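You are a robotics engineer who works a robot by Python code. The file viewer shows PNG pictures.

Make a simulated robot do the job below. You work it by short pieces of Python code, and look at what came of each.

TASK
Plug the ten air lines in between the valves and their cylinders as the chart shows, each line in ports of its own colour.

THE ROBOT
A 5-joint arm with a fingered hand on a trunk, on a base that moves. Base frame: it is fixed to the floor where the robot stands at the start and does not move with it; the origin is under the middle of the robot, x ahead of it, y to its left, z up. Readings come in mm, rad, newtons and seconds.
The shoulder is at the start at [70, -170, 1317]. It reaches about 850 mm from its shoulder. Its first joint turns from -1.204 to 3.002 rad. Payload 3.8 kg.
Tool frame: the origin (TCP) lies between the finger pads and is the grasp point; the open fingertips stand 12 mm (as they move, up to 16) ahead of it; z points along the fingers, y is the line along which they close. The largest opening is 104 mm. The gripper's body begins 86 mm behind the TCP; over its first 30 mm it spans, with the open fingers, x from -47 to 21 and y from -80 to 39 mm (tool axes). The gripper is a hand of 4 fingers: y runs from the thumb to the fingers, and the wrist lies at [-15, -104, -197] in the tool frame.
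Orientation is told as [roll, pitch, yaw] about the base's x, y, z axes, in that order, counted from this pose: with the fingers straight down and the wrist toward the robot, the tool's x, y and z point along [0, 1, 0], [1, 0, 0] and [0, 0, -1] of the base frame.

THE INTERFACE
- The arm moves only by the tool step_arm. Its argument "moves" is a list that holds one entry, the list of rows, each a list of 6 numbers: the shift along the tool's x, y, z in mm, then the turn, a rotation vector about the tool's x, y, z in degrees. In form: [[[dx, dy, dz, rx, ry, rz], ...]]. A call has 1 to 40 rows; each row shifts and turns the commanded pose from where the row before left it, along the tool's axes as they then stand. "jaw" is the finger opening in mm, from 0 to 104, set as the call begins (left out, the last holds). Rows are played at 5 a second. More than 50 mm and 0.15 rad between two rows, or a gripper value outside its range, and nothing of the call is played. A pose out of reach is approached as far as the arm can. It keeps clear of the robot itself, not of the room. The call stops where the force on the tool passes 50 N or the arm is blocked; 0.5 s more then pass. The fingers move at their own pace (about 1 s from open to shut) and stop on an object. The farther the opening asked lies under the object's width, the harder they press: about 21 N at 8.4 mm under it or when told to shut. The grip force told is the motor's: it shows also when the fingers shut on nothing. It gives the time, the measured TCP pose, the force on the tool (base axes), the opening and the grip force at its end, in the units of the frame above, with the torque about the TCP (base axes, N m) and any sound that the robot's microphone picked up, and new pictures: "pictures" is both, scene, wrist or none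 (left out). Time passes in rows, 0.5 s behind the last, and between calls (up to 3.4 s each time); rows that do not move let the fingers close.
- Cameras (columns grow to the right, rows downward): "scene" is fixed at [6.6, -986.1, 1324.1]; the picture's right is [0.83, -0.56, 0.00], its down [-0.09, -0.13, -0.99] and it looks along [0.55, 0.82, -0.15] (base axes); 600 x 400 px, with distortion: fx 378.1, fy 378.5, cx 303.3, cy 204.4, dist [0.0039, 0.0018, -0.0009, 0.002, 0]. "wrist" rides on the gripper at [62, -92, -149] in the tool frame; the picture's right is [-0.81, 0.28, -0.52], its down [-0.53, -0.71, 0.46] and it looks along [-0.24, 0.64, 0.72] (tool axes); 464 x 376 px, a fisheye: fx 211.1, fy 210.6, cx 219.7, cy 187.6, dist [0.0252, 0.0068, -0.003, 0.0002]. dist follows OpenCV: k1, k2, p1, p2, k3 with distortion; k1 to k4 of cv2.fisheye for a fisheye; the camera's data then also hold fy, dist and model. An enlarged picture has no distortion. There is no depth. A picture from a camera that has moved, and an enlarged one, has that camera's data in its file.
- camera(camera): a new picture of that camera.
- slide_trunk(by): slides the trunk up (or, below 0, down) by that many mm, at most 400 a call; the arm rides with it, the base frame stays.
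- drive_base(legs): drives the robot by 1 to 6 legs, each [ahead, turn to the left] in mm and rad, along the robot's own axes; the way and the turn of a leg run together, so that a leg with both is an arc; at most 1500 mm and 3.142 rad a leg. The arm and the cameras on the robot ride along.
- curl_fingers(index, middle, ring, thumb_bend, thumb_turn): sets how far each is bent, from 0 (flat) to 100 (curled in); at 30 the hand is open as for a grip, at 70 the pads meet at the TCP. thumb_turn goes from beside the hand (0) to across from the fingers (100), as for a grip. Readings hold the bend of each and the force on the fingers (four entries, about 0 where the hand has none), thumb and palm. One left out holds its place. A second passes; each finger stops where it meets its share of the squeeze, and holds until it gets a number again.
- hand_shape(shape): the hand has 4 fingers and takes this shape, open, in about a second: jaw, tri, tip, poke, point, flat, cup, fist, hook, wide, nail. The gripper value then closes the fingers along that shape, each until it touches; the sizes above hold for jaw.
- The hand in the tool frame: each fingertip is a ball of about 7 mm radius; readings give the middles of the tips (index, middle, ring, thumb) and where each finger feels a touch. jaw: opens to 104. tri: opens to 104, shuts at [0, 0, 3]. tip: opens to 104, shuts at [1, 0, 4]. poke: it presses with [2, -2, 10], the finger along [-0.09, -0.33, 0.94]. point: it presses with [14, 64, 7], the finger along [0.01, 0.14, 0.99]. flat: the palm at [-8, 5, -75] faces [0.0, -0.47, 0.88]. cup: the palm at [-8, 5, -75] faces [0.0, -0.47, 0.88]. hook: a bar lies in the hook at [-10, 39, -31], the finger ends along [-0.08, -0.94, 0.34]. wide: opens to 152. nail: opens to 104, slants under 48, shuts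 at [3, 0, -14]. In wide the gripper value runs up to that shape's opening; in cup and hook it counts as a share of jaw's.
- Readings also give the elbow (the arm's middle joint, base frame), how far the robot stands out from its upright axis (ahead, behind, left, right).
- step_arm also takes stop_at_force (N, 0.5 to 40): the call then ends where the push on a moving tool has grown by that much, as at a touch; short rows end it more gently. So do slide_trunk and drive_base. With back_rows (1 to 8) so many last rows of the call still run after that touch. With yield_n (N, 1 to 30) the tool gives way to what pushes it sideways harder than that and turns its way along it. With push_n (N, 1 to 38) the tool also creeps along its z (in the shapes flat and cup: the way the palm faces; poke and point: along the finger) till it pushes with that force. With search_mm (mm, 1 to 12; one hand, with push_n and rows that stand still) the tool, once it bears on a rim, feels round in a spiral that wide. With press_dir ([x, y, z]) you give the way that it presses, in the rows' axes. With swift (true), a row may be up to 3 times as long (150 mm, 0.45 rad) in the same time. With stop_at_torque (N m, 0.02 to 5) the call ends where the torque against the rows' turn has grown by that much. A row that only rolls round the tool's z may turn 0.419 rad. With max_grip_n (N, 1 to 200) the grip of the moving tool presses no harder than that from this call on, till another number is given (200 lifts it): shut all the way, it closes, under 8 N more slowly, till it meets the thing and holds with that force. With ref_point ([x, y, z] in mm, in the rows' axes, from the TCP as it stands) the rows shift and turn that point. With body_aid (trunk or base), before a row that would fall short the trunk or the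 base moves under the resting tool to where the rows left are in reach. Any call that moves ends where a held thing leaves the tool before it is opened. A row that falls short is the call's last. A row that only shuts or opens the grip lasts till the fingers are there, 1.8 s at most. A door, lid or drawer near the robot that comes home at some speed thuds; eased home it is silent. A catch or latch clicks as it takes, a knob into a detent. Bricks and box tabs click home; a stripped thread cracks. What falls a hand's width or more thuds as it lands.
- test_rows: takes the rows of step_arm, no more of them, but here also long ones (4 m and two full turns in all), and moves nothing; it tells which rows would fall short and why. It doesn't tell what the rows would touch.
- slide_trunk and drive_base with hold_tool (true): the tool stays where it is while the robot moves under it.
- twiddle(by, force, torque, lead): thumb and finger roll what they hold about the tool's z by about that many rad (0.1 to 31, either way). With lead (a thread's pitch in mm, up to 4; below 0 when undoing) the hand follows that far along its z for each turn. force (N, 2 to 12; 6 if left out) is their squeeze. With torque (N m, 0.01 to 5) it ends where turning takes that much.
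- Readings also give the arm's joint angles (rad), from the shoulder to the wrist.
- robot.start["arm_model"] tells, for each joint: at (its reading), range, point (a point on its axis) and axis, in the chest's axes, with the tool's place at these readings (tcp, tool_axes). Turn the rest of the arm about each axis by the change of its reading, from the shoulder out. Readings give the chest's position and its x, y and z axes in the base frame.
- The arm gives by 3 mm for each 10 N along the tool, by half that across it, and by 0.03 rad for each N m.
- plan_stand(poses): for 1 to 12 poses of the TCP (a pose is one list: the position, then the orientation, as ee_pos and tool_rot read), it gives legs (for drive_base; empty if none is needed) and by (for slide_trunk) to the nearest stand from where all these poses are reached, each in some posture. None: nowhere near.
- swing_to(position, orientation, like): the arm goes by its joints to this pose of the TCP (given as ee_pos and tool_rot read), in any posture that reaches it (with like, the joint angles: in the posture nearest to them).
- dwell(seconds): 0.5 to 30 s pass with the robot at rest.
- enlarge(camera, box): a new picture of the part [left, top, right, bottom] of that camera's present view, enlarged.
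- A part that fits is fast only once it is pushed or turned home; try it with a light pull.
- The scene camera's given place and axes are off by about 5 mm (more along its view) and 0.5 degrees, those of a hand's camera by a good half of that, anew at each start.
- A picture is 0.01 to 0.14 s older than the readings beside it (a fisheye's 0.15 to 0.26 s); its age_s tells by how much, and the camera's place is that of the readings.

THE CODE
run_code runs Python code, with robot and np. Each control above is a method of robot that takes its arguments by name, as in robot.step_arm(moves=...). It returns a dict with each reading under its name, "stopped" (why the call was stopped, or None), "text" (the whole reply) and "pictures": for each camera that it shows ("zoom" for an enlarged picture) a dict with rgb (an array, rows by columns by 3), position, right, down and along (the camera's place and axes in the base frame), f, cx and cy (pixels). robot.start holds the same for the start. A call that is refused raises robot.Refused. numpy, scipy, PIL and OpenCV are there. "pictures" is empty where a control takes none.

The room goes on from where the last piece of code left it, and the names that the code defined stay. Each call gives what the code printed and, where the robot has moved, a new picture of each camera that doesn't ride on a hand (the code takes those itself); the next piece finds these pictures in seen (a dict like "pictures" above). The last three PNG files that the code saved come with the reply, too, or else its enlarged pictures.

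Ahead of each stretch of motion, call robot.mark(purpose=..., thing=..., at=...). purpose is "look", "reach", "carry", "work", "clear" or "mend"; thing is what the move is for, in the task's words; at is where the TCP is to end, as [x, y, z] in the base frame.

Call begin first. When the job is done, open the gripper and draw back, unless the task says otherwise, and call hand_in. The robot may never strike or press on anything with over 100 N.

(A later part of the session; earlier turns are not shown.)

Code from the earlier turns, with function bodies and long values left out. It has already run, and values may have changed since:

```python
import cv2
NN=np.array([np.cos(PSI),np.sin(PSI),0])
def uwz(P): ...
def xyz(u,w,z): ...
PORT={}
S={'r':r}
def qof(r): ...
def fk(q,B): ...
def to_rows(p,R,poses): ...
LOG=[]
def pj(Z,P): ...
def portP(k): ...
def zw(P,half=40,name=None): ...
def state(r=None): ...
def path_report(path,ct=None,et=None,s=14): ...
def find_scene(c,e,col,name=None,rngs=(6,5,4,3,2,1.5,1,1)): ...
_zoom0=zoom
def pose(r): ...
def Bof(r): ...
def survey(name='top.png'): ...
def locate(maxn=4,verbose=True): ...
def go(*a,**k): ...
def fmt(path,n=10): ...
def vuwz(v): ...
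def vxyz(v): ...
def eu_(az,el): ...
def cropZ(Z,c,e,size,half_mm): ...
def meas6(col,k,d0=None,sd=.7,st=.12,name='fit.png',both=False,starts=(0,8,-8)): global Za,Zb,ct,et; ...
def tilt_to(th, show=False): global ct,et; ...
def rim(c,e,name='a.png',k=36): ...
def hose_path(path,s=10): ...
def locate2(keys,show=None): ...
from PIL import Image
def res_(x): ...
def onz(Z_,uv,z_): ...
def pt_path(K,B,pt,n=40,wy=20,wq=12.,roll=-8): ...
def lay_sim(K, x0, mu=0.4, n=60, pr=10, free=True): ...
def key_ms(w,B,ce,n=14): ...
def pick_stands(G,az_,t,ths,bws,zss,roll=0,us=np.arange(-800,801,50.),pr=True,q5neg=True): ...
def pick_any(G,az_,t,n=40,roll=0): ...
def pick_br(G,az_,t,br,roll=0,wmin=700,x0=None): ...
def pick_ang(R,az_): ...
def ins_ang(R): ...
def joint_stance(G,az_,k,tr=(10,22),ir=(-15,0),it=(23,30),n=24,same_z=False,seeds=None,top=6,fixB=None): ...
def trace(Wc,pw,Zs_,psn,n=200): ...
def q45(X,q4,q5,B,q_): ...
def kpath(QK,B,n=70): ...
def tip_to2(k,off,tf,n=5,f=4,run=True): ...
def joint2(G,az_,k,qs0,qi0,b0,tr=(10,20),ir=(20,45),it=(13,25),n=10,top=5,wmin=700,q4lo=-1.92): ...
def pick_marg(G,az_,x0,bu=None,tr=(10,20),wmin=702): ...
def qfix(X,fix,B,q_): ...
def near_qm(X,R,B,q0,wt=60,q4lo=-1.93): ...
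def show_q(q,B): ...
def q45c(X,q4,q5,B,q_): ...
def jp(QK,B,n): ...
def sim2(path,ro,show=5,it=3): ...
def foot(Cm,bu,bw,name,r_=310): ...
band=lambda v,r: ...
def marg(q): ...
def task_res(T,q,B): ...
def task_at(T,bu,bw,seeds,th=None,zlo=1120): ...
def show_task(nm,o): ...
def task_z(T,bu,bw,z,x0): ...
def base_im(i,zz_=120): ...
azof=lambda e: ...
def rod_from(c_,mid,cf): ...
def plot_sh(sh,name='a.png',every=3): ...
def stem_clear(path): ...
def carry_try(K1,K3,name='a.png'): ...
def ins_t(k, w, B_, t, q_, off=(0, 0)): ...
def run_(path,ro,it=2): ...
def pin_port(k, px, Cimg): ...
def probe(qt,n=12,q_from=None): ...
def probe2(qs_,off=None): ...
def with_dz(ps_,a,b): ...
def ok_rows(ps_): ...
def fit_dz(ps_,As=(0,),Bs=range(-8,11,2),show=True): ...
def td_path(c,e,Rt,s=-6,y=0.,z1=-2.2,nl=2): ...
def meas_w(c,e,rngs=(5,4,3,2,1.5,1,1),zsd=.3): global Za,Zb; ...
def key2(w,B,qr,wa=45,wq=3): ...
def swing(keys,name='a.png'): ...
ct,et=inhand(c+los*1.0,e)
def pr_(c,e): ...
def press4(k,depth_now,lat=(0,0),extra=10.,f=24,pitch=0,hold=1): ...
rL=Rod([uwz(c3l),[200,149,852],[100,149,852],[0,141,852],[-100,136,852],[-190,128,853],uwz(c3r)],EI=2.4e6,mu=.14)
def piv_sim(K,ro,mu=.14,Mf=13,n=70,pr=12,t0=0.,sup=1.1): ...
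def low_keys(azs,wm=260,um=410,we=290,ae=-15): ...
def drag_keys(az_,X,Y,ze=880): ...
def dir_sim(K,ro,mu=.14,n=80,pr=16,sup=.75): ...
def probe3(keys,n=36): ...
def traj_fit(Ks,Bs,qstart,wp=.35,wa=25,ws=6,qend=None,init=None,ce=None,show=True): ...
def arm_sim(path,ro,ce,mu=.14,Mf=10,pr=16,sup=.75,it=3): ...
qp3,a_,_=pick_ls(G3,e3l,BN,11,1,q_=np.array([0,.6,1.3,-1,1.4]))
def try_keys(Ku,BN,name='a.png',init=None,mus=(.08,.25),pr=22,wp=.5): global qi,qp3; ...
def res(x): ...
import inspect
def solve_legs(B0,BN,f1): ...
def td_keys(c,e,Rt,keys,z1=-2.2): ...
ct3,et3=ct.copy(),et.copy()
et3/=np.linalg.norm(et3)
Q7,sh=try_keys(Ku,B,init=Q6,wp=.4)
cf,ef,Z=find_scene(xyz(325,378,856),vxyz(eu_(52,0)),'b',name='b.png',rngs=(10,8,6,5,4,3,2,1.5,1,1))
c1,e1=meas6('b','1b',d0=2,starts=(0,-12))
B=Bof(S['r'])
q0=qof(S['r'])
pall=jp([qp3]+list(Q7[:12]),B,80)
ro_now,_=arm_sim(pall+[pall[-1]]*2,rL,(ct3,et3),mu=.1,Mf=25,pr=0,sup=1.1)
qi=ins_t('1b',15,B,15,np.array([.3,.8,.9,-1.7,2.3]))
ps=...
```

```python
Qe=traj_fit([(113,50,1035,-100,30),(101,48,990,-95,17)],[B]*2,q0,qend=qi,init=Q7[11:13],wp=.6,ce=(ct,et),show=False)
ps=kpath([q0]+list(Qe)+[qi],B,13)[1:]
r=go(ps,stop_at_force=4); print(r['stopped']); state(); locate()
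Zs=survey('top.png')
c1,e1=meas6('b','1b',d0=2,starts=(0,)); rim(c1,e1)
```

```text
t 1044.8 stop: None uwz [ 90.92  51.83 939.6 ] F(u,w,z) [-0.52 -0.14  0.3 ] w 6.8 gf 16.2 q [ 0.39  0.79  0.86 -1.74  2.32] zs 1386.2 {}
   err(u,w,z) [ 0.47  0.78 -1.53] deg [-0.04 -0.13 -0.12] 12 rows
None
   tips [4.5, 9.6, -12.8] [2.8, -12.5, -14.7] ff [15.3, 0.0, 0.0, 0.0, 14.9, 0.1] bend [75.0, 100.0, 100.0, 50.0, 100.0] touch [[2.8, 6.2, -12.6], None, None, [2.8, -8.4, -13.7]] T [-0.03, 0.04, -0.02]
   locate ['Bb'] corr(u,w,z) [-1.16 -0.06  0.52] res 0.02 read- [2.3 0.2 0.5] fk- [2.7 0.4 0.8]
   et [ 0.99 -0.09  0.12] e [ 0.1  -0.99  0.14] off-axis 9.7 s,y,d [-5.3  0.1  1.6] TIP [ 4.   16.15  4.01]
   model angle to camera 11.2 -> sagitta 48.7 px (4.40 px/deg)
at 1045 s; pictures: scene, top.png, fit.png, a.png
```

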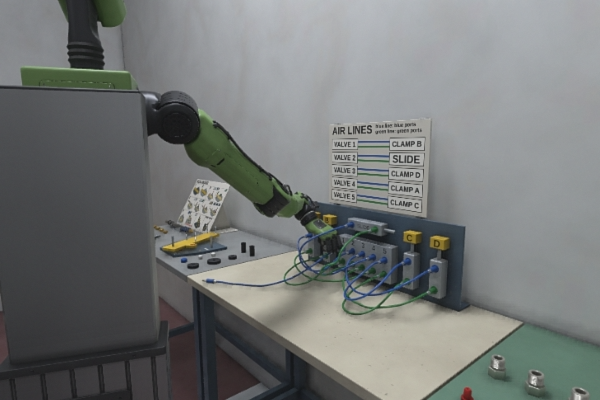

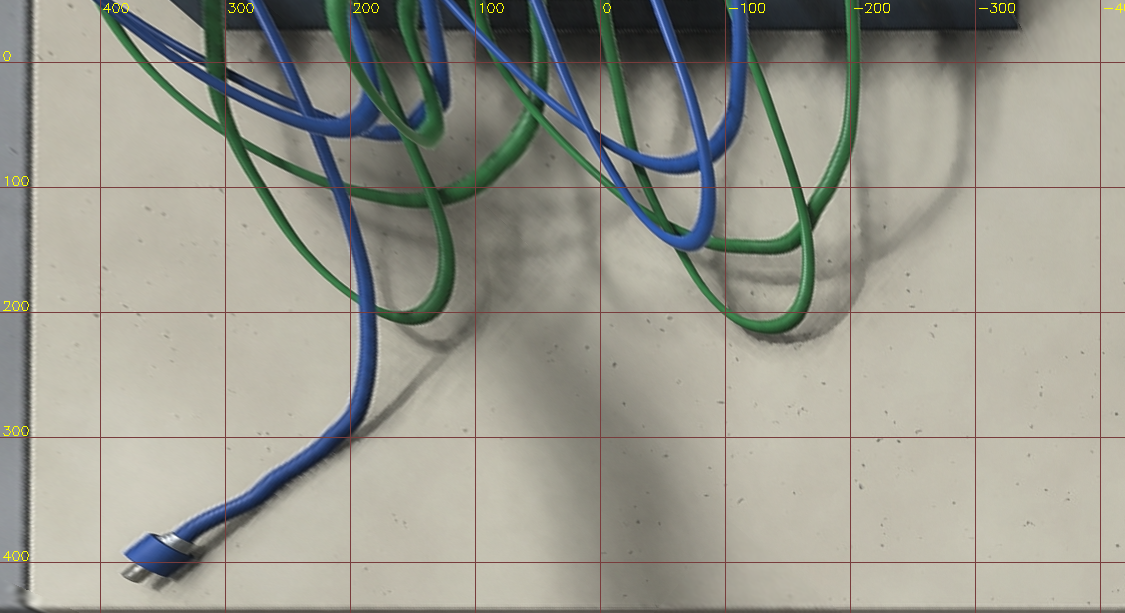

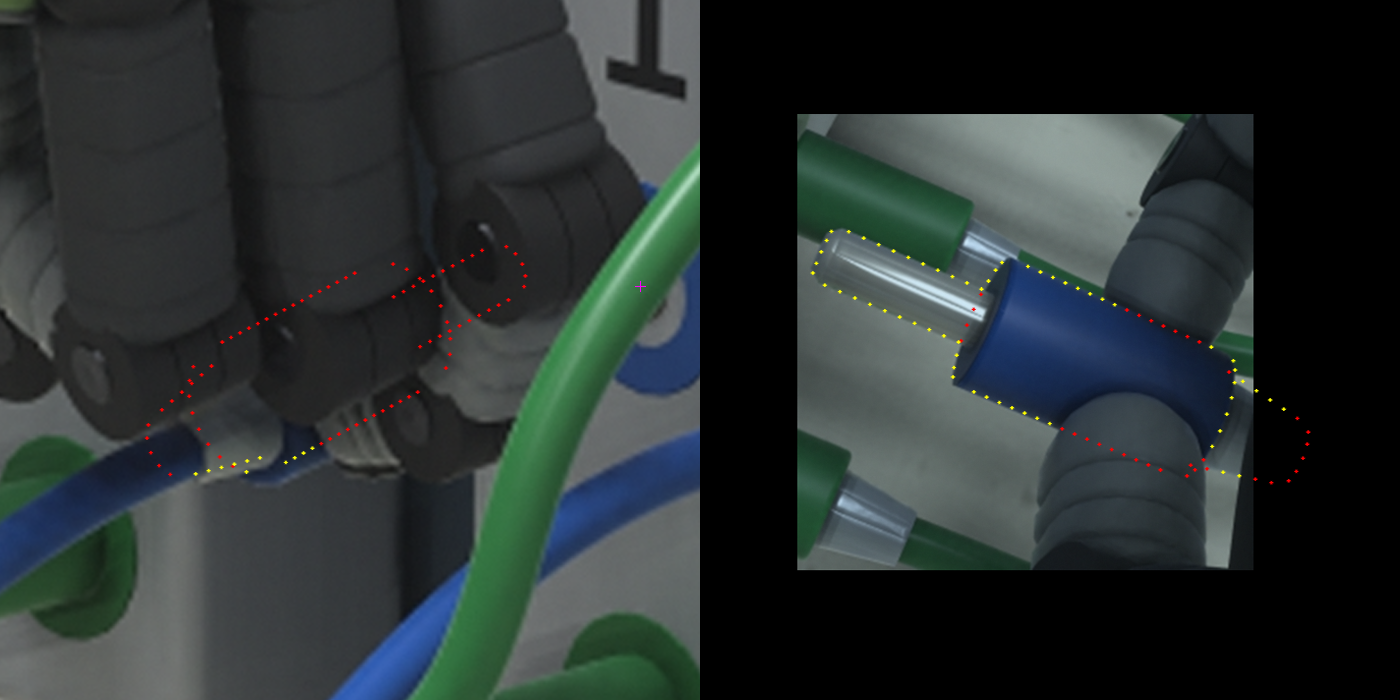

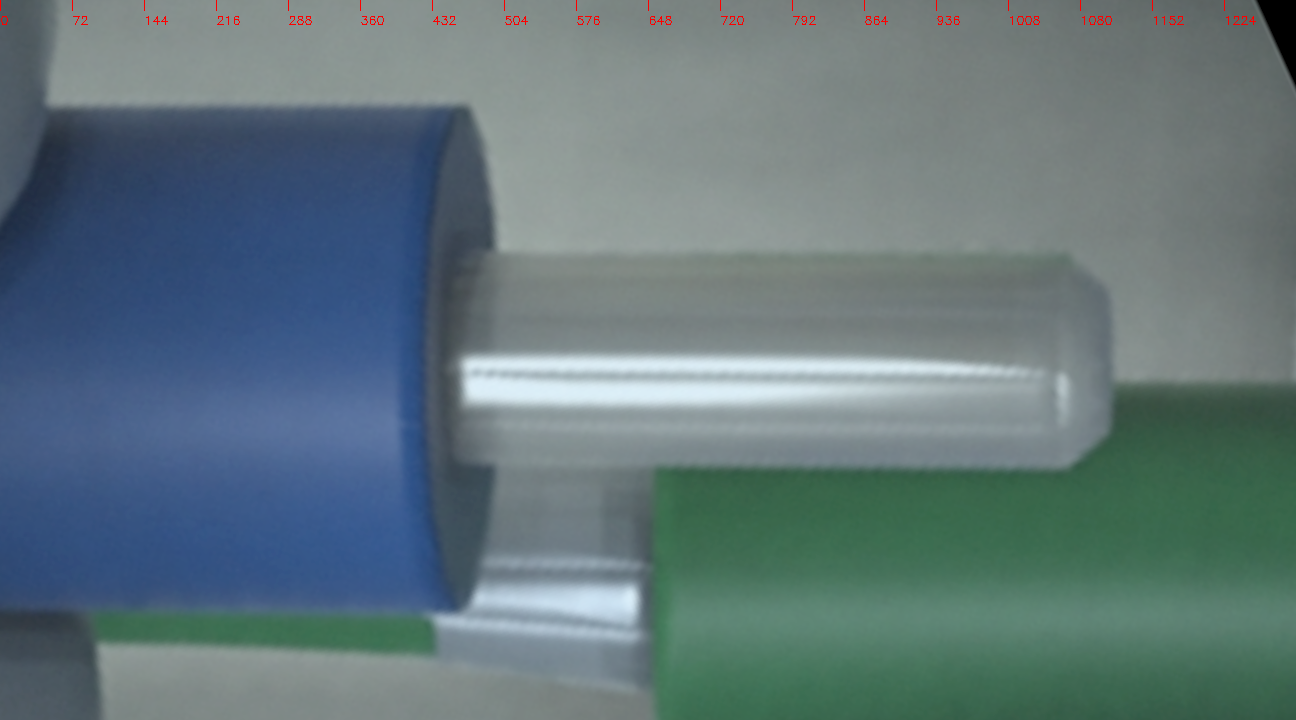

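```python
tilt_to(8.3); locate2(['Bb','1g','2g','Bg'],show='b.png'); c1,e1=meas6('b','1b',d0=1.8,starts=(0,),st=.004)
Zc=zw(portP('1b'),60,'a.png')
```

```text
locate2 ['Bb', '1g', '2g', 'Bg'] corr(u,w,z) [-1.32 -0.37 -0.39] res [0.04 0.83 1.65 0.19]
   et [ 0.99 -0.06  0.16] e [ 0.07 -0.99  0.1 ] off-axis 6.8 s,y,d [-5.5 -0.3  1. ] TIP [ 3.26 15.98  2.24]
at 1045 s; pictures: b.png, fit.png, a.png
```

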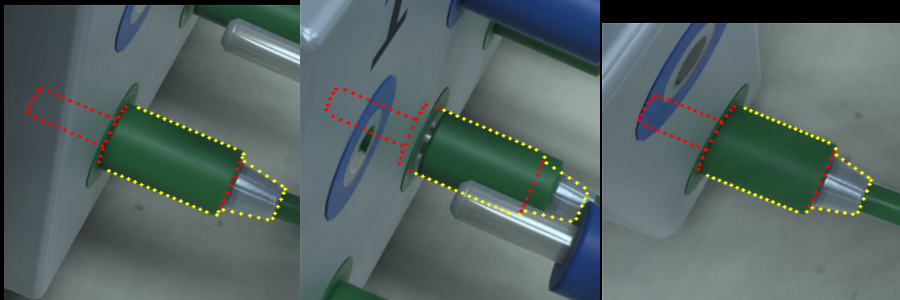

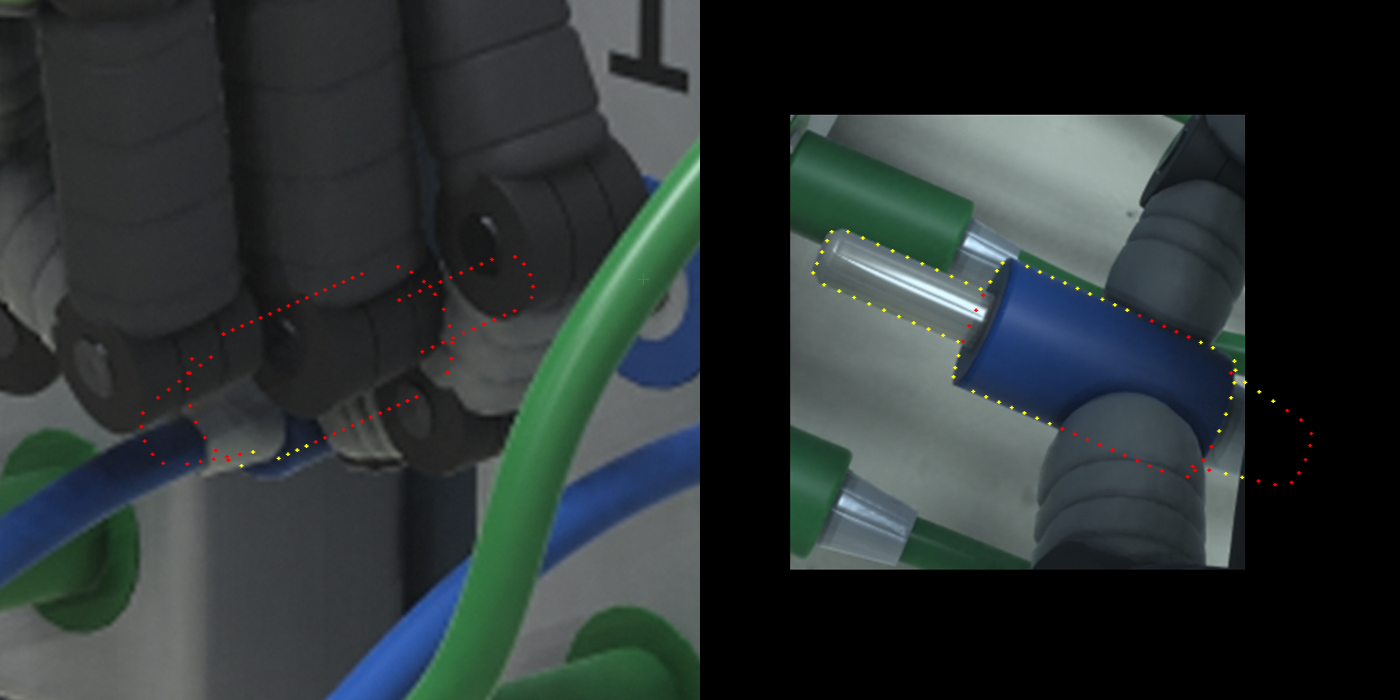

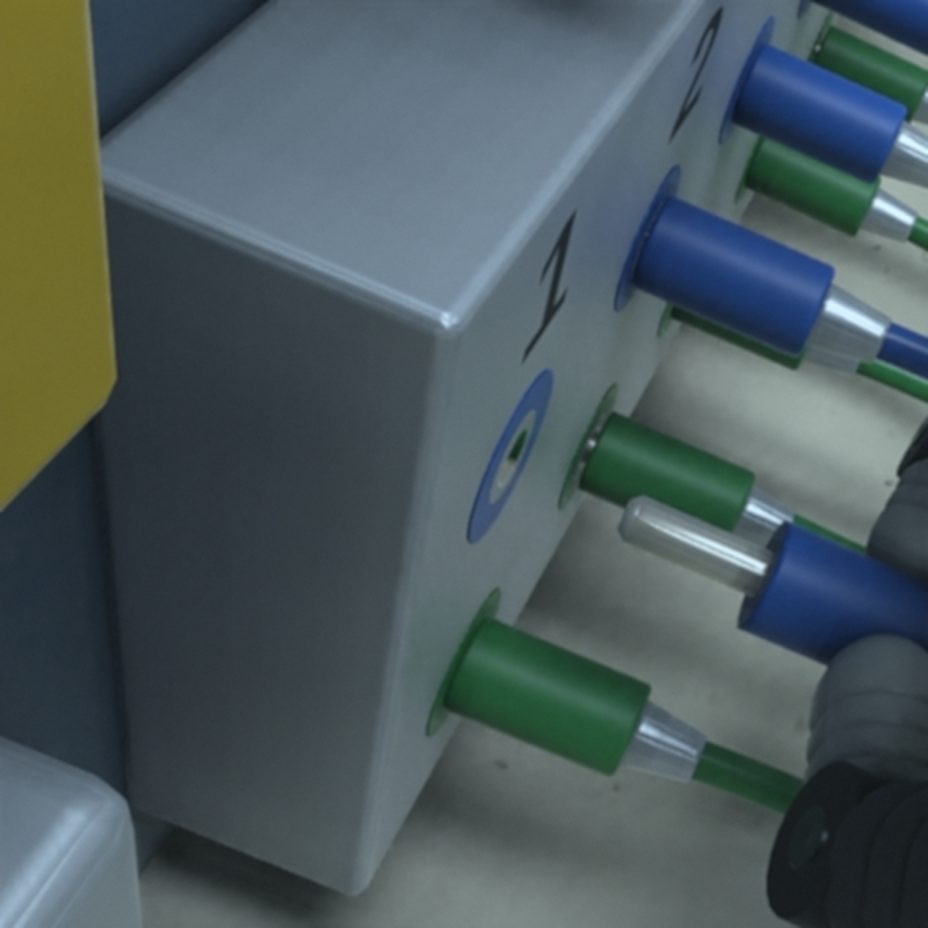

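```python
locate2(['Bb','1b','1g','Bg'])
ims=[]
for k in ['1g','2g','3g','4g','5g','2b','3b','Bg']:
    P=portP(k)-NN*6; Z=zw(P,16); C=cropZ(Z,P,np.zeros(3),450,20); im=cv2.resize(C['rgb'],(450,450),interpolation=cv2.INTER_CUBIC); im=np.clip((im/255.)**.7*255,0,255).astype(np.uint8).copy(); cv2.putText(im,k,(5,25),0,.8,(255,255,0),2); ims.append(im)
Image.fromarray(np.vstack([np.hstack(ims[:4]),np.hstack(ims[4:])])).save('a.png')
```

```text
locate2 ['Bb', '1b', '1g', 'Bg'] corr(u,w,z) [-1.47 -0.41 -0.9 ] res [0.08 0.07 0.21 0.26]
at 1045 s; pictures: a.png
```

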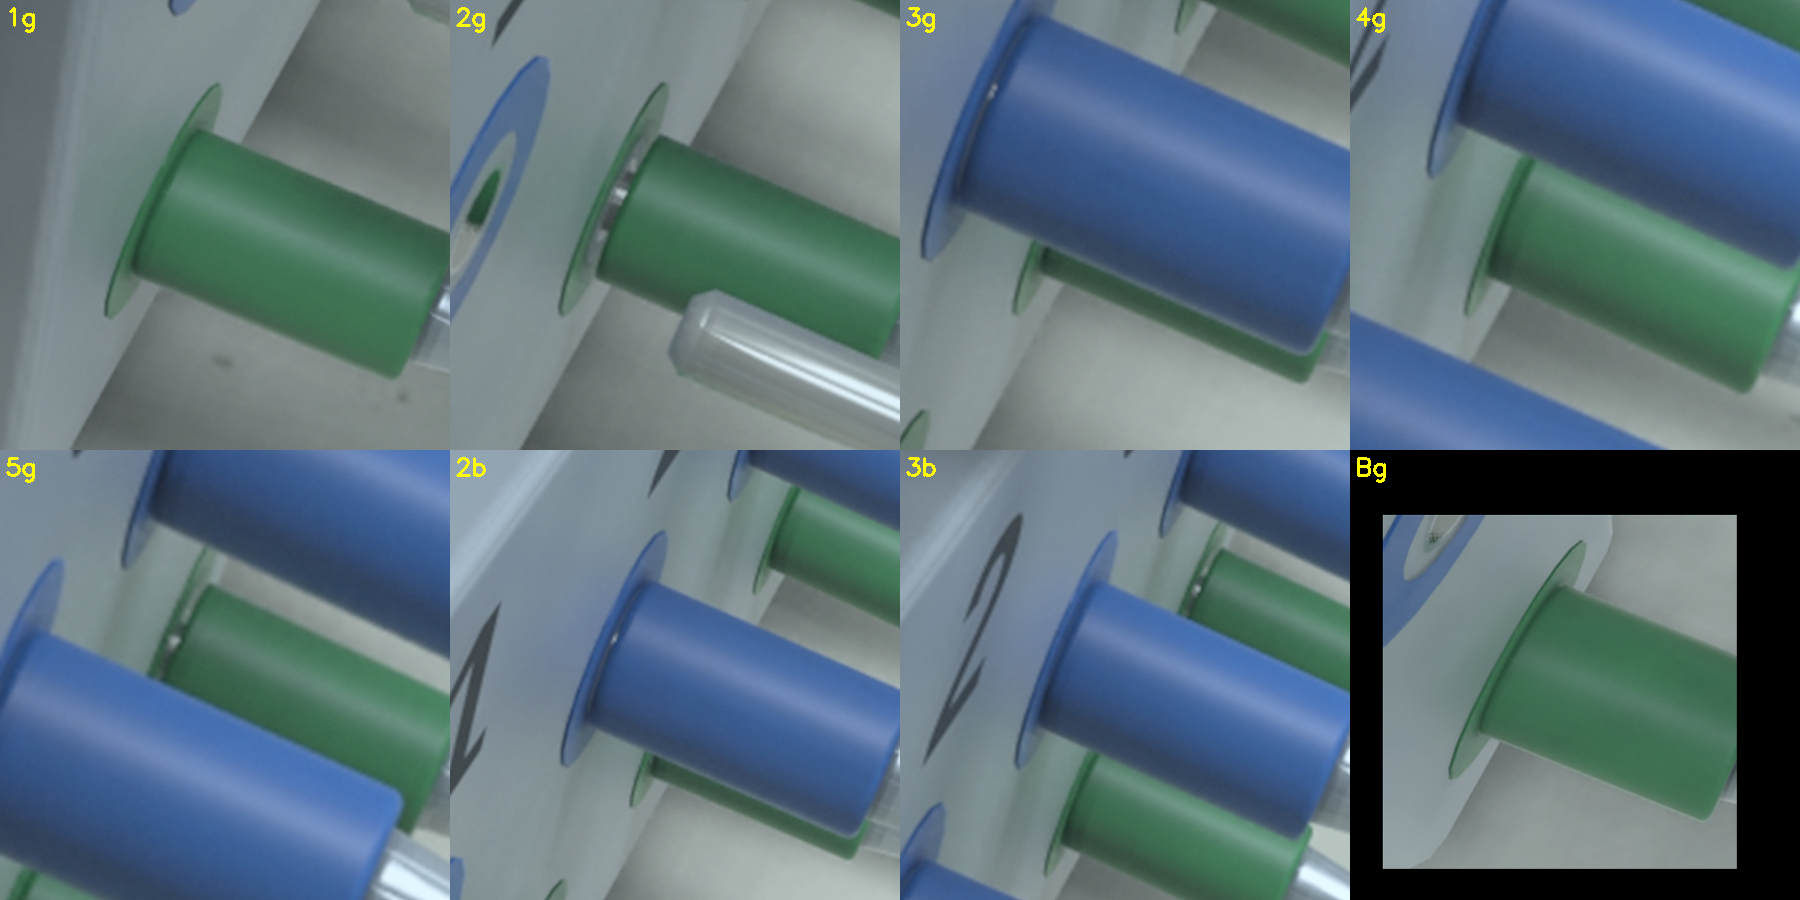

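```python
import os,glob
fs=sorted(glob.glob('*_zoom.png'),key=lambda s:int(s.split('_')[0])); print(os.getcwd(),len(fs),fs[:2],fs[-2:], len(os.listdir('.')))
if fs:
    im=Image.open(fs[-1]); print(im.info,im.size)
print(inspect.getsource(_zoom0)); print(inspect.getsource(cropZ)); print(len(LOG),LOG[-1].keys())
print([ (round(x['time']),x.get('heard')) for x in LOG if x.get('heard')])
```

```text
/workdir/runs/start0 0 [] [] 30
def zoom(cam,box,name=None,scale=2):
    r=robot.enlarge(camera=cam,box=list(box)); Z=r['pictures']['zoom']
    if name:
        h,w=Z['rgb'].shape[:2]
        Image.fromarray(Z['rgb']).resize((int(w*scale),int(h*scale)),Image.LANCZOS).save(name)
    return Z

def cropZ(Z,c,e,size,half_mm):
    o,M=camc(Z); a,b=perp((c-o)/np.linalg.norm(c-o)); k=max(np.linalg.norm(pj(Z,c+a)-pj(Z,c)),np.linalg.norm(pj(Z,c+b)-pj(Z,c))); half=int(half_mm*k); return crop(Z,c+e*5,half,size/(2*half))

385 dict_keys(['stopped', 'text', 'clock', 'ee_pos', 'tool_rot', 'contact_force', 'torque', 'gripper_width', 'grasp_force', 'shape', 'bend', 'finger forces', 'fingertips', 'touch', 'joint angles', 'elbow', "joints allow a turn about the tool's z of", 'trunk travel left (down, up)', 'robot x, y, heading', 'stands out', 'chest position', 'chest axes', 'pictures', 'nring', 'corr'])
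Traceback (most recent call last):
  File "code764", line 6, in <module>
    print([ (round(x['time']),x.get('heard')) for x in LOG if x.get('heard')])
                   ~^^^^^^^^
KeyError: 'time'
at 1045 s; pictures: none, as the robot has not moved
```

```python
print(os.listdir('.'))
P2=portP('2g')
for i,x in enumerate(LOG):
    t=x['clock'] if not isinstance(x['clock'],dict) else x['clock']
    p=uwz(np.array(x['ee_pos'],float)); d=np.linalg.norm(p-uwz(P2))
    if i>255: print(i,t,np.round(p).astype(int).tolist(),np.round(vuwz(np.array(x['contact_force'])),1).tolist(),x['gripper_width'],'W' if 'W' in x else '',list(x['pictures'].keys()),x.get('heard',''))
```

```text
['now.json', '.link', 'fit.png', 'cmp.png', '.new', 'card0.png', 'a.png', 'top.png', '.mark', 'c.png', 's.png', 'sc.png', 'w.png', 'cmp2.png', 'z0.png', '.shown', 'z.png', 'card.png', 'chart.png', 'fit0.png', 'wr.png', 'printed.txt', 'panel.png', 'pics', 'lines.png', 'z2.png', 'sim.png', 'fit2.png', 'f.png', 'b.png']
256 601.3 [104, 716, 261] [-0.1, 0.7, -0.6] 0.1  ['wrist'] 
257 608.6 [106, 709, 388] [-0.2, -0.3, -0.8] 0.1  ['wrist'] 
258 614.1 [104, 711, 786] [-0.0, -0.4, -0.8] 0.1 W [] 
259 623.5 [70, 417, 1126] [-0.7, 0.5, -0.4] 0.1  ['wrist'] 
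260 629.9 [232, 224, 1129] [-0.5, 1.4, -0.2] 0.1 W ['scene'] 
261 635.9 [52, 231, 931] [-0.4, 0.7, -0.6] 0.1  ['wrist'] 
262 638.3 [112, 263, 871] [0.5, -0.2, 0.1] 0.1  ['wrist'] 
263 640.5 [111, 264, 920] [-0.3, 0.6, -0.3] 26.4  ['wrist'] 
264 641.9 [110, 264, 986] [-0.5, -1.0, 0.8] 26.4 W [] 
265 642.8 [111, 264, 986] [-0.3, -0.9, -0.8] 97.9 W [] 
266 648.0 [-195, 468, 901] [0.8, -0.3, 0.0] 21.0  ['wrist'] 
267 650.9 [318, 234, 901] [0.8, 0.3, 0.6] 21.5 W ['scene'] 
268 652.9 [346, 213, 875] [0.2, -0.8, -0.1] 21.5  ['wrist'] 
269 656.0 [349, 217, 843] [-0.4, 0.2, 1.4] 21.5  ['wrist'] 
270 657.8 [349, 217, 843] [-0.4, 0.3, 1.0] 10.1  ['wrist'] 
271 659.1 [349, 217, 843] [0.3, 0.5, 1.3] 17.2  ['wrist'] 
272 660.7 [349, 217, 843] [-0.1, -1.2, -0.1] 9.9  ['wrist'] 
273 666.3 [44, 54, 942] [0.1, 0.1, -0.3] 8.6  ['wrist'] 
274 669.2 [34, 44, 894] [-0.3, -0.4, 0.3] 8.6  ['wrist'] 
275 672.0 [37, 34, 892] [-0.1, 0.2, 0.0] 9.1  ['wrist'] 
276 676.2 [40, 23, 897] [-0.7, -1.2, -0.3] 8.3  ['wrist'] 
277 677.8 [39, 12, 895] [0.9, 19.7, -0.1] 9.0  ['wrist'] 
278 679.0 [38, 11, 894] [-2.8, 19.1, 1.8] 9.1  ['wrist'] 
279 680.5 [40, 8, 894] [-6.3, 16.0, 2.5] 9.0  ['wrist'] snap
280 681.5 [43, 10, 895] [-3.3, -6.6, -0.5] 7.8  ['wrist'] 
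281 688.7 [81, 74, 982] [-0.3, -0.2, -0.1] 17.5  ['wrist'] 
282 690.8 [81, 74, 1108] [-0.4, 0.3, 0.1] 17.5 W [] 
283 694.0 [251, 410, 972] [-0.7, -0.4, -0.7] 21.5  ['wrist'] 
284 698.9 [-205, 381, 972] [0.3, 0.3, -0.1] 21.5 W ['scene'] 
285 700.4 [-206, 383, 873] [-0.6, -0.1, -0.1] 21.5  ['wrist'] 
286 703.6 [-211, 388, 847] [0.3, -0.3, 0.0] 22.0  ['wrist'] 
287 704.8 [-211, 391, 846] [0.8, 0.0, 1.4] 11.3  ['wrist'] 
288 706.3 [-211, 390, 846] [0.3, -0.2, 1.4] 15.3  ['wrist'] 
289 708.0 [-212, 389, 846] [-0.5, 0.5, 0.3] 10.7  ['wrist'] 
290 714.5 [-49, 42, 1037] [-0.2, -1.0, 0.4] 9.0  ['wrist'] 
291 720.9 [-42, 29, 1024] [-0.5, 0.8, -0.6] 9.4  ['wrist'] 
292 723.7 [-46, 22, 1037] [-0.3, 0.5, -0.8] 9.0  ['wrist'] 
293 735.4 [-47, 24, 1034] [-0.1, 0.2, -0.9] 9.6  ['wrist'] 
294 737.9 [-40, 35, 1043] [0.5, -0.9, 0.3] 9.5  ['wrist'] 
295 741.8 [-40, 35, 1043] [-0.3, -0.3, 0.0] 0.0 W [] 
296 744.4 [-29, 211, 988] [-0.5, -0.3, -0.3] 34.2  ['wrist'] 
297 751.5 [-44, 244, 988] [-0.1, 0.3, -0.5] 34.2 W ['scene'] 
298 753.4 [-39, 215, 849] [0.1, 0.1, -0.3] 34.2  ['wrist'] 
299 755.3 [-39, 215, 849] [0.2, -0.9, -0.3] 0.0  ['wrist'] 
300 766.1 [10, 231, 1083] [7.4, -31.1, -31.5] 0.0  ['wrist'] 
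301 767.3 [12, 229, 1080] [3.5, -21.1, -21.4] 0.0  ['wrist'] 
302 770.9 [-48, 91, 1110] [0.7, 0.8, -3.3] 0.0  ['wrist'] 
303 779.8 [95, 86, 1107] [-0.5, 0.1, -1.0] 0.0  ['wrist'] 
304 783.7 [209, 145, 1057] [-0.8, -1.3, -1.8] 0.0  ['wrist'] 
305 788.6 [210, 145, 1057] [-1.0, -0.6, -0.3] 7.0  ['wrist'] 
306 793.1 [59, 209, 932] [0.5, 0.7, 0.3] 4.5  ['wrist'] 
307 796.0 [196, 183, 897] [0.5, -0.1, 0.3] 4.5  ['wrist'] 
308 797.3 [194, 195, 902] [0.5, 0.8, -0.5] 80.4  ['wrist'] 
309 801.0 [318, 173, 888] [-0.5, -0.2, -0.4] 80.9  ['wrist'] 
310 804.2 [420, 189, 894] [0.2, -0.4, 0.5] 84.0  ['wrist'] 
311 805.5 [415, 195, 929] [-0.8, -0.7, 0.0] 84.0  ['wrist'] 
312 809.8 [410, 209, 876] [0.3, 0.1, -1.1] 20.4  ['wrist'] 
313 812.1 [405, 212, 843] [0.2, 0.3, 0.7] 21.2  ['wrist'] 
314 813.9 [405, 212, 843] [-0.3, 0.0, -0.4] 8.9  ['wrist'] 
315 820.4 [-52, 45, 1035] [-1.1, 0.0, -0.7] 8.5  ['wrist'] 
316 822.6 [-47, 27, 1033] [-1.9, 1.4, 0.0] 8.6  ['wrist'] 
317 824.2 [-49, 14, 1034] [0.1, 16.3, 1.7] 9.0  ['wrist'] snap
318 825.1 [-49, 17, 1034] [-1.3, -5.8, 1.6] 8.8  ['wrist'] 
319 829.6 [15, 311, 1074] [0.0, -0.7, 0.1] 20.9  ['wrist'] 
320 834.1 [208, 390, 1075] [0.3, -0.0, 0.3] 20.9 W ['scene'] 
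321 836.9 [207, 391, 872] [0.7, 0.0, -0.1] 20.9 W [] 
322 839.6 [199, 395, 844] [0.5, 0.7, 0.9] 20.5  ['wrist'] 
323 841.6 [201, 395, 843] [-0.1, -1.2, 0.2] 9.3  ['wrist'] 
324 848.1 [93, 50, 894] [-1.0, 0.4, 0.1] 8.9  ['wrist'] 
325 851.8 [89, 39, 892] [1.0, -0.0, 0.0] 8.9  ['wrist'] 
326 854.1 [88, 24, 895] [0.5, -0.4, -0.3] 8.3  ['wrist'] 
327 855.8 [91, 6, 894] [0.2, 10.4, -0.1] 9.3  ['wrist'] snap
328 856.9 [90, 11, 895] [2.9, -8.0, 0.1] 8.1  ['wrist'] 
329 860.1 [96, 36, 938] [0.1, -0.0, -0.8] 19.9  ['wrist'] 
330 862.5 [95, 35, 1098] [-0.3, 0.0, 0.2] 19.9 W [] 
331 870.6 [376, 552, 988] [0.8, -0.5, 0.5] 21.8  ['wrist'] 
332 875.9 [-165, 362, 988] [-1.0, 0.1, 1.1] 21.8 W ['scene'] 
333 879.5 [-162, 387, 870] [-0.0, -0.3, 0.5] 21.8  ['wrist'] 
334 882.2 [-163, 385, 842] [0.4, -0.4, 0.8] 21.7  ['wrist'] 
335 883.4 [-165, 386, 844] [0.3, -0.8, 0.2] 10.9  ['wrist'] 
336 887.1 [-122, 392, 948] [0.6, 0.2, 0.1] 9.0  ['wrist'] 
337 889.8 [256, 330, 950] [-0.8, 0.4, -0.8] 9.0 W ['scene'] 
338 898.1 [185, 49, 892] [0.3, 0.2, 1.0] 8.5  ['wrist'] 
339 899.7 [185, 37, 896] [0.5, -0.5, -0.3] 8.5  ['wrist'] 
340 902.0 [187, 28, 895] [0.8, 1.4, 0.4] 8.3  ['wrist'] 
341 903.6 [186, 17, 895] [-1.3, 19.4, 4.1] 8.1  ['wrist'] 
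342 904.6 [186, 14, 896] [-0.0, 20.9, 2.7] 8.2  ['wrist'] 
343 905.6 [185, 8, 897] [-0.4, 17.6, 1.5] 8.1  ['wrist'] snap
344 906.1 [185, 8, 897] [-0.7, 15.7, 0.5] 8.0 W [] 
345 906.9 [187, 11, 898] [-1.0, -3.6, -2.5] 7.1  ['wrist'] 
346 910.9 [116, 165, 1090] [0.9, 0.7, 0.8] 19.5  ['wrist'] 
347 919.7 [227, 276, 1090] [-0.5, 0.2, -0.7] 19.5 W ['scene'] 
348 923.0 [-56, 352, 1050] [1.1, 0.8, 0.0] 21.4  ['wrist'] 
349 925.8 [-57, 352, 870] [-0.4, 0.0, 0.6] 21.4 W [] 
350 928.4 [-57, 355, 843] [0.2, -0.0, 1.3] 21.6  ['wrist'] 
351 930.1 [-58, 356, 843] [-0.7, 0.3, 0.7] 9.7  ['wrist'] 
352 934.2 [-83, 284, 1041] [0.2, -0.3, -1.0] 9.5  ['wrist'] 
353 935.8 [103, 96, 1041] [-0.9, -0.0, -0.1] 9.4 W ['scene'] 
354 939.8 [44, 50, 944] [1.1, 0.9, 0.0] 8.8  ['wrist'] 
355 944.0 [46, 41, 938] [-0.1, -0.6, 0.6] 8.7  ['wrist'] 
356 946.5 [43, 27, 944] [-0.9, 2.4, -1.4] 7.6  ['wrist'] 
357 948.3 [44, 13, 943] [2.4, 14.0, -0.9] 7.3  ['wrist'] 
358 949.0 [45, 10, 943] [2.0, 17.0, -2.0] 7.6  ['wrist'] 
359 949.7 [44, 5, 943] [-0.2, 15.8, -0.8] 7.6  ['wrist'] snap
360 950.5 [46, 11, 942] [-2.9, -8.7, -1.2] 7.1  ['wrist'] 
361 953.5 [59, 53, 998] [-0.3, -0.1, -0.9] 19.7  ['wrist'] 
362 955.8 [59, 53, 1142] [0.5, 0.0, -0.3] 19.7 W [] 
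363 960.2 [244, 248, 912] [-0.5, 0.3, 0.0] 20.5  ['wrist'] 
364 962.2 [308, 361, 910] [-0.2, 0.0, 0.1] 20.5  ['wrist'] 
365 963.4 [308, 360, 860] [-0.2, 0.3, -0.4] 20.5 W [] 
366 965.6 [302, 362, 844] [1.0, -0.6, 2.9] 20.7  ['wrist'] 
367 967.5 [304, 364, 842] [-0.3, -0.9, 2.3] 8.7  ['wrist'] 
368 968.8 [301, 363, 903] [-0.3, -1.2, -0.1] 8.9 W [] 
369 974.1 [52, 53, 1037] [-0.2, 0.2, -0.3] 8.6  ['wrist'] 
370 975.3 [50, 53, 1013] [-0.1, -0.1, -0.5] 8.6 W [] 
371 977.1 [52, 41, 1031] [0.7, 0.1, -0.6] 8.6  ['wrist'] 
372 982.4 [50, 26, 1037] [-0.2, 3.8, -0.3] 7.8  ['wrist'] 
373 985.3 [51, 10, 1038] [3.0, 18.7, 0.1] 6.2  ['wrist'] snap
374 986.4 [51, 13, 1037] [-2.6, -7.0, -1.1] 5.8  ['wrist'] 
375 991.3 [360, 124, 1091] [-0.3, -0.5, -0.4] 19.0  ['wrist'] 
376 998.1 [318, 215, 1092] [-0.7, 0.3, 0.0] 19.0 W ['scene'] 
377 1000.6 [275, 154, 862] [-0.1, -0.4, -0.1] 22.0  ['wrist'] 
378 1004.0 [246, 145, 844] [1.4, -0.2, 0.2] 20.3  ['wrist'] 
379 1005.0 [247, 145, 843] [0.7, -1.0, 1.4] 21.5  ['wrist'] 
380 1006.7 [246, 145, 844] [0.0, 0.3, 2.0] 7.8  ['wrist'] 
381 1027.2 [566, 391, 1048] [-0.4, 0.1, -0.2] 7.5  ['wrist'] 
382 1033.7 [427, 45, 1198] [-0.3, -1.3, 1.5] 7.5  ['wrist'] 
383 1038.7 [134, 47, 1066] [0.9, 0.1, -0.3] 7.4  ['wrist'] 
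384 1044.8 [90, 50, 941] [-0.5, -0.1, 0.3] 6.8  ['wrist']
at 1045 s; pictures: none, as the robot has not moved
```

```python
ims=[]
for i in [278,279,280,281,282,324,327,328,329,354,360,384]:
    x=LOG[i]; W=x['pictures']['wrist'] if 'wrist' in x['pictures'] else x['W']
    if 'corr' in x: W=dict(W); W['corr']=x['corr']
    u,v=pj(W,P2-NN*4); h=20; M=np.array([[10,0,-(u-h)*10],[0,10,-(v-h)*10]],float)
    im=cv2.warpAffine(W['rgb'],M,(400,400),flags=cv2.INTER_LANCZOS4); im=np.clip((im/255.)**.7*255,0,255).astype(np.uint8).copy(); cv2.putText(im,str(i),(5,25),0,.8,(255,255,0),2); ims.append(im)
Image.fromarray(np.vstack([np.hstack(ims[j:j+4]) for j in (0,4,8)])).save('a.png')
```

```text
at 1045 s; pictures: a.png
```

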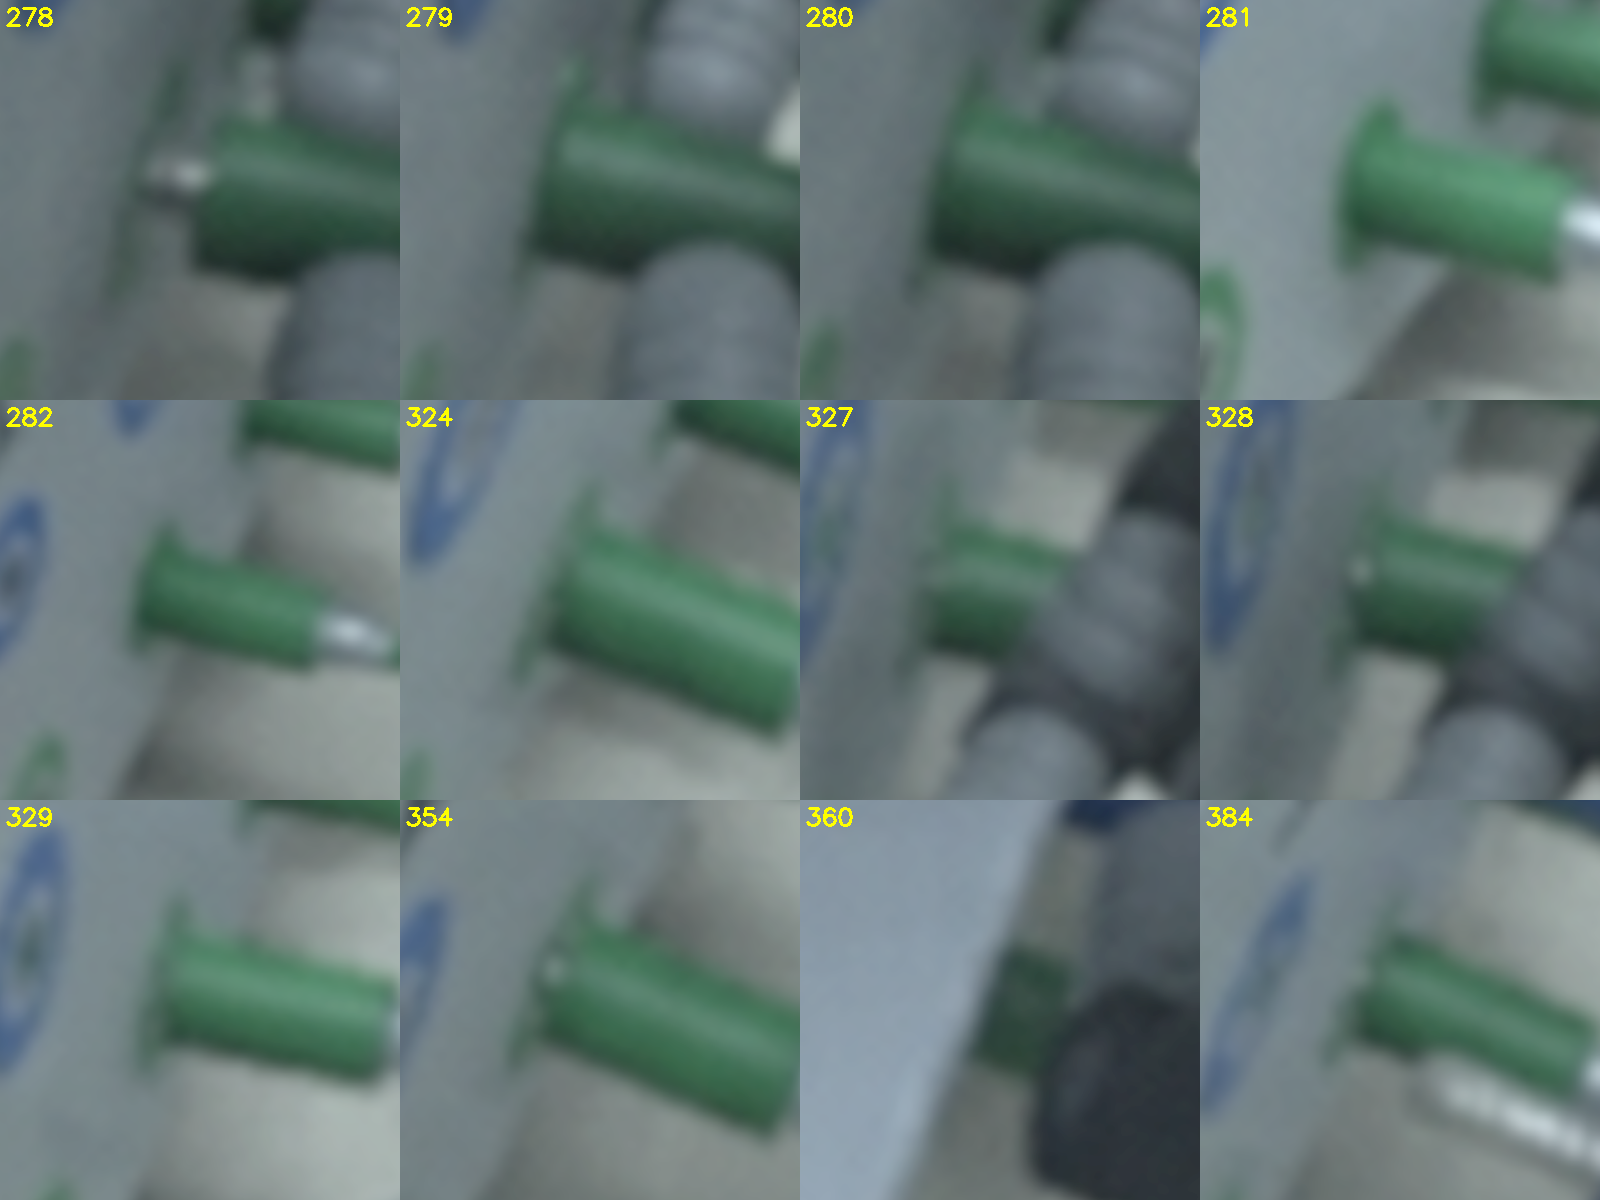

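```python
P5=portP('5g'); print(PORT)
for i,x in enumerate(LOG[:256]):
    p=uwz(np.array(x['ee_pos'],float))
    if np.linalg.norm(p-uwz(P5))<70 or x.get('heard'): print(i,x['clock'],np.round(p,1).tolist(),np.round(vuwz(np.array(x['contact_force'])),1).tolist(),x['gripper_width'],x['grasp_force'],x.get('heard',''))
```

```text
{'Ag': (np.float64(269.69096344983427), np.float64(906.4420974589239)), 'Ab': (np.float64(269.69096344983427), np.float64(970.5001356050616)), 'Bg': (np.float64(179.7568023423529), np.float64(906.4420974589239)), 'Bb': (np.float64(179.7568023423529), np.float64(970.5001356050616)), '1g': (np.float64(91.91499006911154), np.float64(906.4420974589239)), '1b': (np.float64(91.91499006911154), np.float64(953.5239262945596)), '2g': (np.float64(45.95749503455577), np.float64(906.4420974589239)), '2b': (np.float64(45.95749503455577), np.float64(953.5239262945596)), '3g': (0, np.float64(906.4420974589239)), '3b': (0, np.float64(953.5239262945596)), '4g': (np.float64(-45.95749503455577), np.float64(906.4420974589239)), '4b': (np.float64(-45.95749503455577), np.float64(953.5239262945596)), '5g': (np.float64(-91.91499006911154), np.float64(906.4420974589239)), '5b': (np.float64(-91.91499006911154), np.float64(953.5239262945596)), 'Cg': (np.float64(-179.7568023423529), np.float64(906.4420974589239)), 'Cb': (np.float64(-179.7568023423529), np.float64(970.5001356050616)), 'Dg': (np.float64(-269.69096344983427), np.float64(906.4420974589239)), 'Db': (np.float64(-269.69096344983427), np.float64(970.5001356050616)), 'Sb': (np.float64(51.94960815899598), np.float64(1047.539748566073)), 'Sg': (np.float64(-51.94960815899598), np.float64(1047.539748566073))}
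9 26.1 [-261.5, 14.1, 907.3] [4.0, 12.5, 2.4] 12.1 20.8 snap
37 90.0 [-180.9, 14.6, 911.3] [2.3, 15.5, 0.5] 8.3 20.7 snap
65 138.6 [-91.0, 40.4, 909.7] [0.7, -0.1, 0.5] 2.9 9.2 
75 151.7 [-90.4, 42.6, 913.9] [0.4, -2.0, -0.7] 9.2 8.0 
76 155.8 [-89.4, 27.9, 915.6] [0.1, -0.0, 2.9] 8.2 5.2 
77 157.6 [-90.4, 25.3, 904.2] [0.3, -0.2, 0.5] 23.8 0.0 
78 158.9 [-89.7, 27.2, 905.9] [-0.3, 0.0, 0.5] 11.4 21.4 
79 161.0 [-92.7, 10.9, 909.3] [3.1, 16.8, -1.3] 9.2 21.3 
80 161.9 [-92.1, 7.1, 909.1] [1.1, 16.7, -0.3] 9.2 21.1 snap
81 162.8 [-91.0, 10.5, 908.9] [-1.7, -8.2, -1.5] 9.4 20.7 
87 180.2 [-42.4, 47.3, 906.0] [-0.4, 0.1, 0.4] 11.4 4.2 
88 182.5 [-39.0, 31.9, 909.8] [0.8, 1.0, 0.8] 10.6 8.6 
89 183.8 [-41.7, 31.5, 908.8] [0.4, -0.7, -0.6] 16.2 0.1 
90 186.4 [-43.7, 17.7, 907.4] [2.5, 15.6, 0.6] 8.0 21.1 snap
91 187.2 [-44.5, 18.7, 907.5] [0.4, 2.1, -2.0] 7.2 20.7 
92 188.0 [-44.5, 20.7, 908.7] [1.0, -8.8, -0.4] 6.4 20.7 
110 234.8 [269.5, 15.2, 912.4] [-1.8, 17.5, -0.7] 4.2 21.1 snap
129 275.2 [-0.5, 13.2, 910.8] [-1.5, 19.8, 0.8] 9.0 21.0 snap
144 307.8 [-1.6, 6.6, 961.6] [-5.8, 12.6, -0.6] 5.0 21.3 snap
156 339.3 [-275.5, -0.7, 966.9] [-0.9, 16.2, 2.2] 9.6 21.0 snap
165 383.5 [-41.0, 37.4, 934.0] [-0.8, 0.5, 0.3] 8.1 17.9 
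166 385.4 [-41.2, 32.0, 940.6] [1.1, 2.5, -0.4] 8.1 18.0 
167 387.0 [-39.7, 27.9, 937.9] [0.2, 0.9, -0.6] 8.2 17.9 
168 389.0 [-40.7, 11.1, 938.5] [-1.0, 15.3, 2.8] 9.1 20.4 snap
169 389.8 [-40.3, 14.8, 939.6] [-1.2, -8.5, 1.3] 8.3 20.8 
178 412.7 [277.0, 8.4, 959.7] [-0.7, 18.2, -2.1] 8.3 21.5 snap
192 448.5 [-183.3, 15.5, 960.5] [-1.8, 13.3, -1.3] 8.1 20.8 snap
209 491.9 [-86.0, 43.3, 935.6] [0.1, 0.6, -0.4] 7.6 8.7 
210 494.2 [-89.5, 27.5, 942.0] [1.5, 1.7, -0.1] 7.8 15.3 
211 495.7 [-87.9, 12.0, 943.4] [-1.1, 15.9, -1.7] 6.7 21.1 snap
212 496.8 [-87.8, 14.8, 943.3] [0.7, -4.5, -0.7] 6.1 20.3 
227 519.0 [-56.0, 58.5, 911.3] [0.9, 3.6, 0.9] 125.0 0.0
at 1045 s; pictures: none, as the robot has not moved
```

```python
def hist(P,idx,name='a.png',h=20,nc=4):
    ims=[]
    for i in idx:
        x=LOG[i]; W=x['pictures']['wrist'] if 'wrist' in x['pictures'] else x.get('W')
        if W is None: continue
        if 'corr' in x: W=dict(W); W['corr']=x['corr']
        u,v=pj(W,P-NN*4); s_=200/h; M=np.array([[s_,0,-(u-h)*s_],[0,s_,-(v-h)*s_]],float)
        im=cv2.warpAffine(W['rgb'],M,(400,400),flags=cv2.INTER_LANCZOS4); im=np.clip((im/255.)**.7*255,0,255).astype(np.uint8).copy(); cv2.putText(im,str(i),(5,25),0,.8,(255,255,0),2); ims.append(im)
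    while len(ims)%nc: ims.append(np.zeros((400,400,3),np.uint8))
    Image.fromarray(np.vstack([np.hstack(ims[j:j+nc]) for j in range(0,len(ims),nc)])).save(name)
hist(P5,[79,80,81,82,87,90,92,129,144,165,168,169,209,211,212,213],h=16)
for i in range(78,88): x=LOG[i]; print(i,x['clock'],np.round(uwz(np.array(x['ee_pos'],float)),1).tolist(),np.round(vuwz(np.array(x['contact_force'])),1).tolist(),x['gripper_width'])
print(os.listdir('pics')[:10],len(os.listdir('pics')))
```

```text
78 158.9 [-89.7, 27.2, 905.9] [-0.3, 0.0, 0.5] 11.4
79 161.0 [-92.7, 10.9, 909.3] [3.1, 16.8, -1.3] 9.2
80 161.9 [-92.1, 7.1, 909.1] [1.1, 16.7, -0.3] 9.2
81 162.8 [-91.0, 10.5, 908.9] [-1.7, -8.2, -1.5] 9.4
82 169.1 [-92.3, 109.7, 960.9] [0.6, -0.5, -0.1] 23.4
83 171.2 [-397.0, 300.2, 959.3] [0.5, -0.2, -0.5] 23.4
84 172.6 [-404.9, 302.6, 869.4] [-0.3, 0.3, 0.2] 23.4
85 174.4 [-403.0, 302.3, 860.3] [0.4, -1.0, -0.1] 23.4
86 175.7 [-403.2, 302.6, 860.7] [-0.4, 0.0, 2.0] 11.5
87 180.2 [-42.4, 47.3, 906.0] [-0.4, 0.1, 0.4] 11.4
['1353_scene.png', '1779_zoom.png', '669_zoom.json', '1844_zoom.png', '011_zoom.png', '3016_scene.png', '1545_wrist.json', '645_scene.json', '3002_zoom.png', '106_zoom.png'] 5084
at 1045 s; pictures: a.png
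```

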